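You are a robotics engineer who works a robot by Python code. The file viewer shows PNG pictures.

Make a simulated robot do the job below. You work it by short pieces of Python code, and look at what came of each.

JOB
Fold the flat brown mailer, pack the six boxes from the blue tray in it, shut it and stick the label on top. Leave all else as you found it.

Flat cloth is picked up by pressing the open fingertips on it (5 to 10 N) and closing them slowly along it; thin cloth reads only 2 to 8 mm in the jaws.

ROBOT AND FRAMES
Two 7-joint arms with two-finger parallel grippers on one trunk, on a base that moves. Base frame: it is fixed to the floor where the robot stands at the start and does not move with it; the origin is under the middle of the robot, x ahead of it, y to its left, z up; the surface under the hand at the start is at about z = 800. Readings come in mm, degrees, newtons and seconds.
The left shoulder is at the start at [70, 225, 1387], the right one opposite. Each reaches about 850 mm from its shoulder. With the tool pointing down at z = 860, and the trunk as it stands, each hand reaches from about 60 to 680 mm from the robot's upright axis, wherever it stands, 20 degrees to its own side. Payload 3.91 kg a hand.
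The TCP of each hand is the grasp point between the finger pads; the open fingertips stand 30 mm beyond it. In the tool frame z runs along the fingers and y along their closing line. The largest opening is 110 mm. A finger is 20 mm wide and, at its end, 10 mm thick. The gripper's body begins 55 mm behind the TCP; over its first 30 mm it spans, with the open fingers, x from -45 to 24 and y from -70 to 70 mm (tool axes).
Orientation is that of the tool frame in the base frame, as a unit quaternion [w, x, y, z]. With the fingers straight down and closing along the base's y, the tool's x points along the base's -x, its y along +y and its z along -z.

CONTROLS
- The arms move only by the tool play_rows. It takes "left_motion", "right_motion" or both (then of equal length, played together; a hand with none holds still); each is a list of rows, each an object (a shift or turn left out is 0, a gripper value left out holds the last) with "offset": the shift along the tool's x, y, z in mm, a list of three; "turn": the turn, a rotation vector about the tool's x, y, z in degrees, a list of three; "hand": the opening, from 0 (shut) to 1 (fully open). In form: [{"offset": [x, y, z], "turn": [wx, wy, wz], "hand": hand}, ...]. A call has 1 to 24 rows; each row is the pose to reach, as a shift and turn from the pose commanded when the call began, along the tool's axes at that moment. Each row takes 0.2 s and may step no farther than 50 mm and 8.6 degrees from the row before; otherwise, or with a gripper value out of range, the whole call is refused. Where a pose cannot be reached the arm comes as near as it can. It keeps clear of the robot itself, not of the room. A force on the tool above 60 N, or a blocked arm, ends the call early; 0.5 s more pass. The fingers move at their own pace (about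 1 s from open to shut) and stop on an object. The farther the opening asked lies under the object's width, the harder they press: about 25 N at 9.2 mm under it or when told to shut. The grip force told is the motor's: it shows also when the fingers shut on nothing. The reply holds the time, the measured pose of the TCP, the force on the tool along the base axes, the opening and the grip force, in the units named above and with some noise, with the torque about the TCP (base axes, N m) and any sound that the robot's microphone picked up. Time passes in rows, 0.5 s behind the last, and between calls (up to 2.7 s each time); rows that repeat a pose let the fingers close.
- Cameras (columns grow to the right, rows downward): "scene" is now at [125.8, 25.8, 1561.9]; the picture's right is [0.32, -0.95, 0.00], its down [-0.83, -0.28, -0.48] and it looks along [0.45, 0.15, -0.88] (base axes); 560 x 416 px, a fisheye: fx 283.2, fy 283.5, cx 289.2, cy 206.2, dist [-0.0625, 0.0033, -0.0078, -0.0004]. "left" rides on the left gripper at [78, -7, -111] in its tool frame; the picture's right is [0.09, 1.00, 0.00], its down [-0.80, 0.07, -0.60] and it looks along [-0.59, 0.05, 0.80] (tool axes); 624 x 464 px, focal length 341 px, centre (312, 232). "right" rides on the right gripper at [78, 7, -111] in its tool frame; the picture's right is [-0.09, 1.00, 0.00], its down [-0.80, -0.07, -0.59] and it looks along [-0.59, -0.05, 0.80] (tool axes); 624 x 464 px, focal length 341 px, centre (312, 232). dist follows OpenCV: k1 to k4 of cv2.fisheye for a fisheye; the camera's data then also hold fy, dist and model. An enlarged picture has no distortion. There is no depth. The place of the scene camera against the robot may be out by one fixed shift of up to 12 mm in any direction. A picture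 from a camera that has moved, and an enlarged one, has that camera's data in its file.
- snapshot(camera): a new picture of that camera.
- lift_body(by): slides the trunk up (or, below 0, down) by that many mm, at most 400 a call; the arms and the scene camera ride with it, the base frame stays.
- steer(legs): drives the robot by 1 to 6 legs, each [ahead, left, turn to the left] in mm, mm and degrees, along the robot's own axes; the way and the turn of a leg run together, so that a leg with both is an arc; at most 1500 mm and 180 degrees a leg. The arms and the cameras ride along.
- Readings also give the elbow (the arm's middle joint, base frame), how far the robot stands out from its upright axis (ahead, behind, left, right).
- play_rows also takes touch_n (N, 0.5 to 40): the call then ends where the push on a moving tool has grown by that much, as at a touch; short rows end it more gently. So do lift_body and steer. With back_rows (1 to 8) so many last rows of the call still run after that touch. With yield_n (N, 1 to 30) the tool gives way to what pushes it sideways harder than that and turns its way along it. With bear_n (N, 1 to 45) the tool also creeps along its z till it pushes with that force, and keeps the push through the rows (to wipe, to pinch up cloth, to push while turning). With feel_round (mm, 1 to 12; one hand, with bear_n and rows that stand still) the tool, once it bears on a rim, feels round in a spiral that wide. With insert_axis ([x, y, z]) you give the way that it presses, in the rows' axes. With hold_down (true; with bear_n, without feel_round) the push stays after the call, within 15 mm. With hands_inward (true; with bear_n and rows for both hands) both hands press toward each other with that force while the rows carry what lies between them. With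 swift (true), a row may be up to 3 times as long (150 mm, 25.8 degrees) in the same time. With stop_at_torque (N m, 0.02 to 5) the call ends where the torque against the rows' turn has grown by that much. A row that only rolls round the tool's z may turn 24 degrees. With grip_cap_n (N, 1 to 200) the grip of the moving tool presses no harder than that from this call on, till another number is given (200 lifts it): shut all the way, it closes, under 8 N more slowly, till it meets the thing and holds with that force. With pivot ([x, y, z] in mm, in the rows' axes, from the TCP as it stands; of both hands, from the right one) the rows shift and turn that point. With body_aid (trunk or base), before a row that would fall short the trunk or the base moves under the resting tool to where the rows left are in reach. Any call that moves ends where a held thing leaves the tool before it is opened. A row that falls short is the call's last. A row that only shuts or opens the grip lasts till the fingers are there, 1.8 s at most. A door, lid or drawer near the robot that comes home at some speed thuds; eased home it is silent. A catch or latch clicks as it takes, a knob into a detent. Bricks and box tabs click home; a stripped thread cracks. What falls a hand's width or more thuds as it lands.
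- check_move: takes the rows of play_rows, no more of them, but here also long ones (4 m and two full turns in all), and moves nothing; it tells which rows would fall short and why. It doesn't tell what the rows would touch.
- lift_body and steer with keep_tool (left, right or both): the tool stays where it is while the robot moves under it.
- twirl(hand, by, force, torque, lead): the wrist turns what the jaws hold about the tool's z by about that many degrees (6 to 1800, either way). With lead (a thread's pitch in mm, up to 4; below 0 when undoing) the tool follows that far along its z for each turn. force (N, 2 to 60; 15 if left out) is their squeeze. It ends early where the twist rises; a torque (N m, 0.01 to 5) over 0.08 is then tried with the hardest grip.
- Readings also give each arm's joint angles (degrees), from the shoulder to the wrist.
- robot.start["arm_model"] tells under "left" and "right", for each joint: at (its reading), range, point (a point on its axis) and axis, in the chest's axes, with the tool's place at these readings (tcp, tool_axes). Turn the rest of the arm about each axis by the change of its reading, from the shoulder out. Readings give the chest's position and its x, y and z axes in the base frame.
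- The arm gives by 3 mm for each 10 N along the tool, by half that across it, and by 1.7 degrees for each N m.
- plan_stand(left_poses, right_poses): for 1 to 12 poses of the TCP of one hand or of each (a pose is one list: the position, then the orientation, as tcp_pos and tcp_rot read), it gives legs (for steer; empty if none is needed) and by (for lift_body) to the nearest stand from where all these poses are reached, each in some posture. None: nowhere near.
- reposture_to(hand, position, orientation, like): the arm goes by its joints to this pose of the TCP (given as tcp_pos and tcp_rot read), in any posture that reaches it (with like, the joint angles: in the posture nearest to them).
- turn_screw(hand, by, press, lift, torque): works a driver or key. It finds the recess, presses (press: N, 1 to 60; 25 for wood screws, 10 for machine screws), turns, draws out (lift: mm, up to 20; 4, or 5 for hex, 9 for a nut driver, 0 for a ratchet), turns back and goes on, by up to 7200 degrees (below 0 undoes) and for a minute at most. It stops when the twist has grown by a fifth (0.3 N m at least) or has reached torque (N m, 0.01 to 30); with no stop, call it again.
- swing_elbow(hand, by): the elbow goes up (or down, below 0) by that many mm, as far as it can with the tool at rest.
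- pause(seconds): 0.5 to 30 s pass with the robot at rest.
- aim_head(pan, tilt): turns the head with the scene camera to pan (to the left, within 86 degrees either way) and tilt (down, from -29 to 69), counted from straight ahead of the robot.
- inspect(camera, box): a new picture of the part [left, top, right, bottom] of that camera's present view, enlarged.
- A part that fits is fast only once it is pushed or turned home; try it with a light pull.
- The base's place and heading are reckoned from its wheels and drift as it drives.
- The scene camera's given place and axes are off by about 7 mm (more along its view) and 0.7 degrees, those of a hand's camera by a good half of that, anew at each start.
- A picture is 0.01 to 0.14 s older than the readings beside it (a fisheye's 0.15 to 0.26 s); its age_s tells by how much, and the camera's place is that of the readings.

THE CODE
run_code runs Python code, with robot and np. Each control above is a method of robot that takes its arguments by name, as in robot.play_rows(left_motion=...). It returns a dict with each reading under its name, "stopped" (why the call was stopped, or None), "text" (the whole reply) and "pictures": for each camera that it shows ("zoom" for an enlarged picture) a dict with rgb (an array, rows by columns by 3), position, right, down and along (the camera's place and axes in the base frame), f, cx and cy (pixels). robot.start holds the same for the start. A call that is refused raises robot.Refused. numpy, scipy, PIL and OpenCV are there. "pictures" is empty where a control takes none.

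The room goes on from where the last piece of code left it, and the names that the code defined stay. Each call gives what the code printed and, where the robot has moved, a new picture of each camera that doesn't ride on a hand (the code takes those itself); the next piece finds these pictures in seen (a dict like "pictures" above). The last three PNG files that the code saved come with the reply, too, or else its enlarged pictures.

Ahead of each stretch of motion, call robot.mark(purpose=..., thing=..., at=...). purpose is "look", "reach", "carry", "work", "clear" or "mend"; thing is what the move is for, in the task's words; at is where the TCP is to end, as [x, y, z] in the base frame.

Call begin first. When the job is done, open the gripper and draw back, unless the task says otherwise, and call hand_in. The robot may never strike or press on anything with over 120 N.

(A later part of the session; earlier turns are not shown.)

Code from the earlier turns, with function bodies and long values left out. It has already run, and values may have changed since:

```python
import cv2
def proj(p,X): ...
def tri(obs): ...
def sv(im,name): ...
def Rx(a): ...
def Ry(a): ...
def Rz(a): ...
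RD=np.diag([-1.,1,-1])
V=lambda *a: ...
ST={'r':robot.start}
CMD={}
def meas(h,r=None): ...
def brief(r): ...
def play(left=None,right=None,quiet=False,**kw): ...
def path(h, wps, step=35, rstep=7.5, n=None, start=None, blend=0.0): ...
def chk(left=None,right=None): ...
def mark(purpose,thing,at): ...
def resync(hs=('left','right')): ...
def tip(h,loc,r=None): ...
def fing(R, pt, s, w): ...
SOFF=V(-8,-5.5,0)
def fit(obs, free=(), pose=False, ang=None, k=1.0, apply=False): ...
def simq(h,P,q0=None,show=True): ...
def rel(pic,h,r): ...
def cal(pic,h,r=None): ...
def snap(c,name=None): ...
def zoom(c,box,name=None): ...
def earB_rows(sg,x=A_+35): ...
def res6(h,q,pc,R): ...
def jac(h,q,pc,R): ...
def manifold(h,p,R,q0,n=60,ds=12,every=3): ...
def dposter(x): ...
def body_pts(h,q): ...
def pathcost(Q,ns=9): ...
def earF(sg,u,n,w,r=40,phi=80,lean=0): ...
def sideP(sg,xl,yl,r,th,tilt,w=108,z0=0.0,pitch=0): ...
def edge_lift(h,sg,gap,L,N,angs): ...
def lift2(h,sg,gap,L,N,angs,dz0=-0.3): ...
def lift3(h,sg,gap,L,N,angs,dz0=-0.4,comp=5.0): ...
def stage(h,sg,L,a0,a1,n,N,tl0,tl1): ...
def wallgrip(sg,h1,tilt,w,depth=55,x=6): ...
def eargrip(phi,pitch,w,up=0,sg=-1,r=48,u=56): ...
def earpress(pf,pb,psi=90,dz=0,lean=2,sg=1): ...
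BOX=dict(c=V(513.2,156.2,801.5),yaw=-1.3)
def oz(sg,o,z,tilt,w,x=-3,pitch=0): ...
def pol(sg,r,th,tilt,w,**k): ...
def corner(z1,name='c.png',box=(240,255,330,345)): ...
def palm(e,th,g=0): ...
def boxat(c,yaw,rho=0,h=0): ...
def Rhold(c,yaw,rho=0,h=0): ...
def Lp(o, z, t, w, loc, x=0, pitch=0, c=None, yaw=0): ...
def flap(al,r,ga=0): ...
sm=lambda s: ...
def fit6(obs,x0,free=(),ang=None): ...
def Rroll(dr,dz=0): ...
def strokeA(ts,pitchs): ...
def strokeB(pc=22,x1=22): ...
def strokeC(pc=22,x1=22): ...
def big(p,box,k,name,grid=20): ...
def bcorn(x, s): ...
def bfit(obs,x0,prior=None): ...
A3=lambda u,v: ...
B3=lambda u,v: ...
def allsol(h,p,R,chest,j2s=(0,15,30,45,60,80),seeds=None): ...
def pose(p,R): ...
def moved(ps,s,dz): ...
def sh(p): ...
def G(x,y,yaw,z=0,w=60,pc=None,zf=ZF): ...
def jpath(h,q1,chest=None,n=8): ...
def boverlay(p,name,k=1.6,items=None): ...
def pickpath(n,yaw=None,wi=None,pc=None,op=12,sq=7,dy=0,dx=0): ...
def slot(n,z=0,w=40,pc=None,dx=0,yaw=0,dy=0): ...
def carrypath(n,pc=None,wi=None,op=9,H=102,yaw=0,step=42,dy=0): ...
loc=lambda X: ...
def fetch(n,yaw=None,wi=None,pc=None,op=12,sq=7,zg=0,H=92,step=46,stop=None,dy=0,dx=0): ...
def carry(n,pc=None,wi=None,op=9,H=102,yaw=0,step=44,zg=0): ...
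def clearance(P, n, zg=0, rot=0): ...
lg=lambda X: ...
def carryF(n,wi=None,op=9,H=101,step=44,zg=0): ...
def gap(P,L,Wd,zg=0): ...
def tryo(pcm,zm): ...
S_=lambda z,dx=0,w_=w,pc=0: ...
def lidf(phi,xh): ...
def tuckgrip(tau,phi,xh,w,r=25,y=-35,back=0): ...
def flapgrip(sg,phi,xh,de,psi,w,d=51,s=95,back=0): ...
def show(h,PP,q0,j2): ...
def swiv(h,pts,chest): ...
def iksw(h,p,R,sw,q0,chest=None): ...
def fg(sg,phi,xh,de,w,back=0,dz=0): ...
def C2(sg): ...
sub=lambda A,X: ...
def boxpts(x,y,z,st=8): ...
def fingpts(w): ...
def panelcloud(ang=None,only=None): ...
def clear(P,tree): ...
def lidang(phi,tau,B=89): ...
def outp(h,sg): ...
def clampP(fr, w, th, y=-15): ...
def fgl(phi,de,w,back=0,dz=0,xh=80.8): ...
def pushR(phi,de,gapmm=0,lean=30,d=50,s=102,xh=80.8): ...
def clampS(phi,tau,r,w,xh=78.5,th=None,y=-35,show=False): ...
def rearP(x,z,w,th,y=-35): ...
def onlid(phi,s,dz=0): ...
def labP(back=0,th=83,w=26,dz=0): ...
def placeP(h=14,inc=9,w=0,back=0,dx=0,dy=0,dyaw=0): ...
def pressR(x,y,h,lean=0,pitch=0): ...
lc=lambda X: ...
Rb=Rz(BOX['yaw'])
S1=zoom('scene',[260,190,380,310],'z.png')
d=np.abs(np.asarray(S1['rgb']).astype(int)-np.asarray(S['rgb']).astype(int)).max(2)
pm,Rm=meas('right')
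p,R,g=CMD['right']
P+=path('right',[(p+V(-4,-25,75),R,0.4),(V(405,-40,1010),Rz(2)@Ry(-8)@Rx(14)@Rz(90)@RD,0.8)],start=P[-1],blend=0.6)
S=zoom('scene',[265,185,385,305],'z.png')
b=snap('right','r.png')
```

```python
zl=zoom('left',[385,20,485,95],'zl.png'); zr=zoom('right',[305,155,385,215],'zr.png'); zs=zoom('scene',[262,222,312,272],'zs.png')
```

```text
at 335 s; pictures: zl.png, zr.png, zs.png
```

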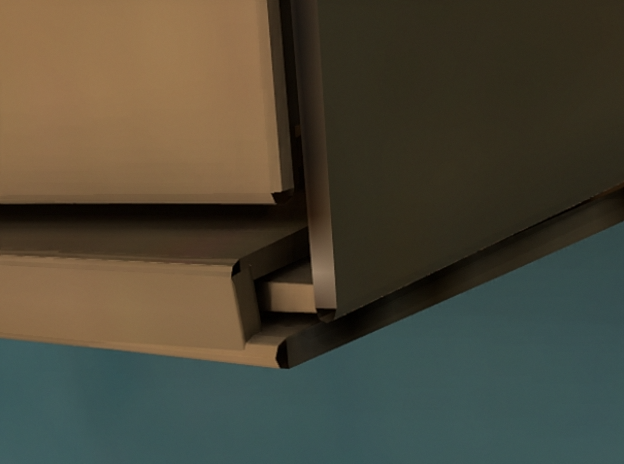

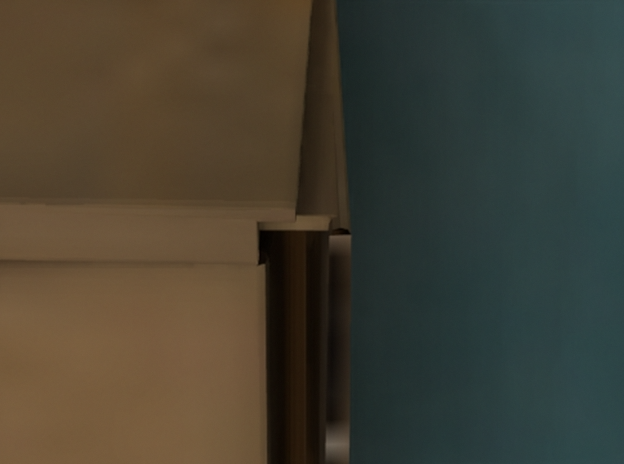

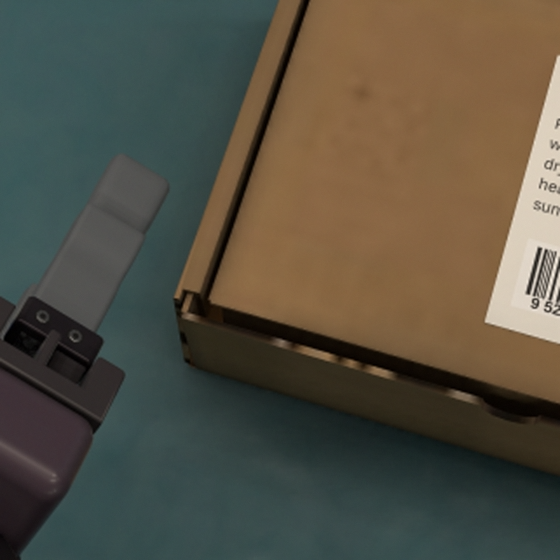

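```python
for nm,u,v in[('lid corner',(272,198),(209,303)),('outer wall corner',(281,366),(174,299)),('front wall top',(336,316),(183,318)),('spacer inner',(233,265),(199,291))]:
    X,res=tri([(zl,u),(sh(zs),v)]); print(nm,np.round(lc(X),1),res)
X,res=tri([(zr,(266,266)),(sh(S),(421,390))]); print('lid right corner',np.round(lc(X),1),res)
X,res=tri([(zr,(295,215)),(sh(S),(441,394))]); print('right wall corner',np.round(lc(X),1),res)
print('label',[np.round(lc(tri([(b,u),(sh(S),v)])[0]),1) for u,v in[((318,230),(335,329)),((321,271),(218,296)),((229,269),(260,142))]])
```

```text
lid corner [-81.1 118.2  75.8] [array([0.2, 2.2]), array([ 0.4, -0. ])]
outer wall corner [-84.3 130.6  78.7] [array([0.4, 2.1]), array([ 0.4, -0.1])]
front wall top [-90.1 126.   77.6] [array([-1. , -6.5]), array([-1.4, -0.2])]
spacer inner [-78.6 122.8  78.3] [array([0.3, 2.4]), array([ 0.5, -0. ])]
lid right corner [ -81.  -115.5   75. ] [array([-7.7,  2.6]), array([-0. ,  1.4])]
right wall corner [ -83.1 -127.    79.7] [array([-22.1,   7.8]), array([0. , 4.2])]
label [array([-58.4, -57.1,  74.2]), array([-58. ,  18.8,  74.8]), array([54.8, 18.8, 78.8])]
at 335 s; pictures: none, as the robot has not moved
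```

```python
r=robot.pause(seconds=12); ST['r']=r; brief(r)
zl2=zoom('left',[385,20,485,95],'zl2.png'); zs2=zoom('scene',[262,222,312,272])
print('lid corner shift px',cv2.phaseCorrelate(np.float32(np.asarray(zl['rgb'])[20:240,150:300,0]),np.float32(np.asarray(zl2['rgb'])[20:240,150:300,0])))
Z=zoom('scene',[70,110,290,330],'z.png')
im=np.asarray(Z['rgb']).astype(np.uint8).copy()
for X in[V(283.1,760.9,818),V(391.5,489.5,818),V(618,527,800),V(654,422,800),V(467,531,800),V(594,605,1060)]:
    u=proj(Z,X+SOFF); cv2.circle(im,(int(u[0]),int(u[1])),5,(255,0,0),1)
sv(im,'z2.png')
```

```text
t=346.9 stopped=None
 l p=[345.8 330.  976.6] dp=[0.8 0.  1.6] dR=[-0.1 -0.   0.1] F=[-0.4, 0.0, -0.4] T=[-0.01, 0.01, 0.01] w=65.9 g=0.1 q=[-30, 38, -52, 111, 56, -7, 91] el=[-17, 552, 1216]
 r p=[ 406.5  -39.7 1013.2] dp=[1.5 0.3 3.2] dR=[0.3 0.3 0.3] F=[0.1, 0.8, 0.0] T=[-0.01, 0.0, 0.01] w=88.1 g=0.0 q=[86, 61, -122, 117, -42, -14, 44] el=[258, -325, 1416]
  > left_mean force: [0.06, -0.02, -0.02]
  > right_mean force: [0.02, 0.0, 0.03]
lid corner shift px ((0.4509893767095292, 0.24967975551101063), 0.37612382156937213)
at 347 s; pictures: scene, zl2.png, z.png, z2.png
```

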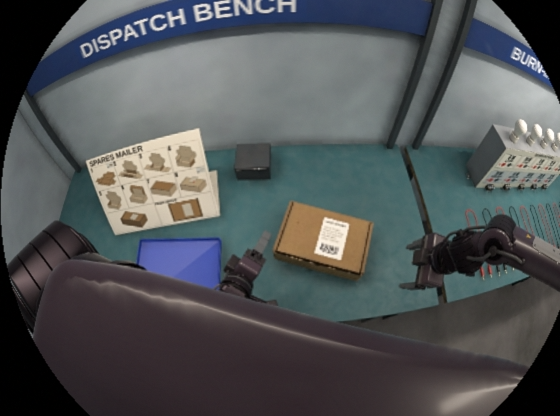

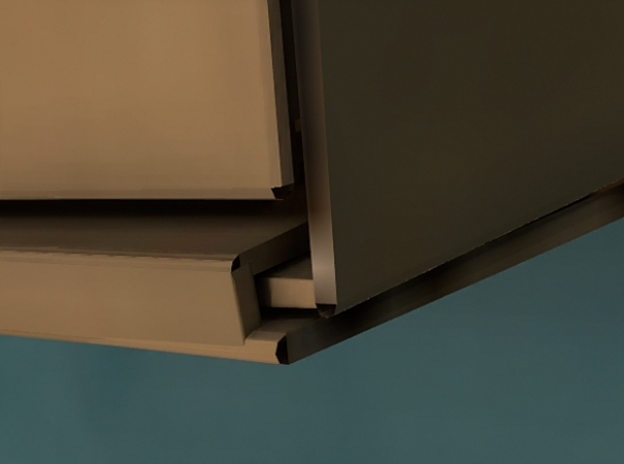

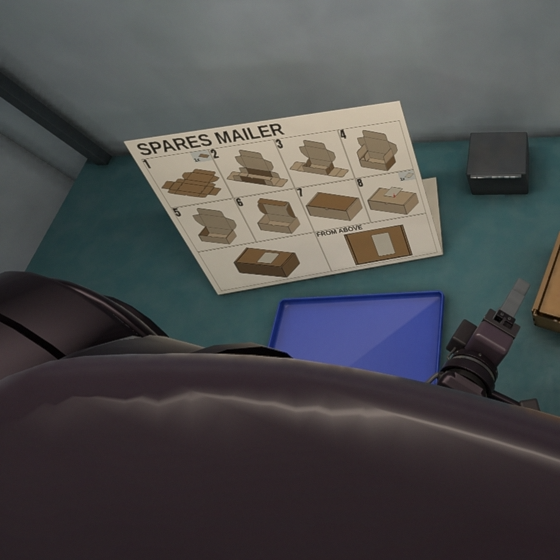

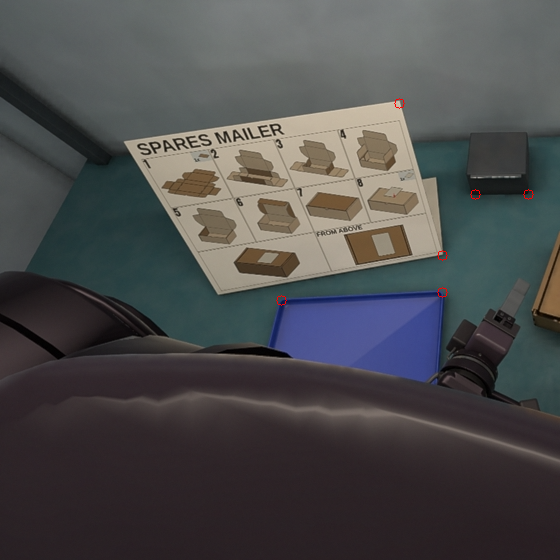

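Request:
hand_in()

```text
Handed in.
```

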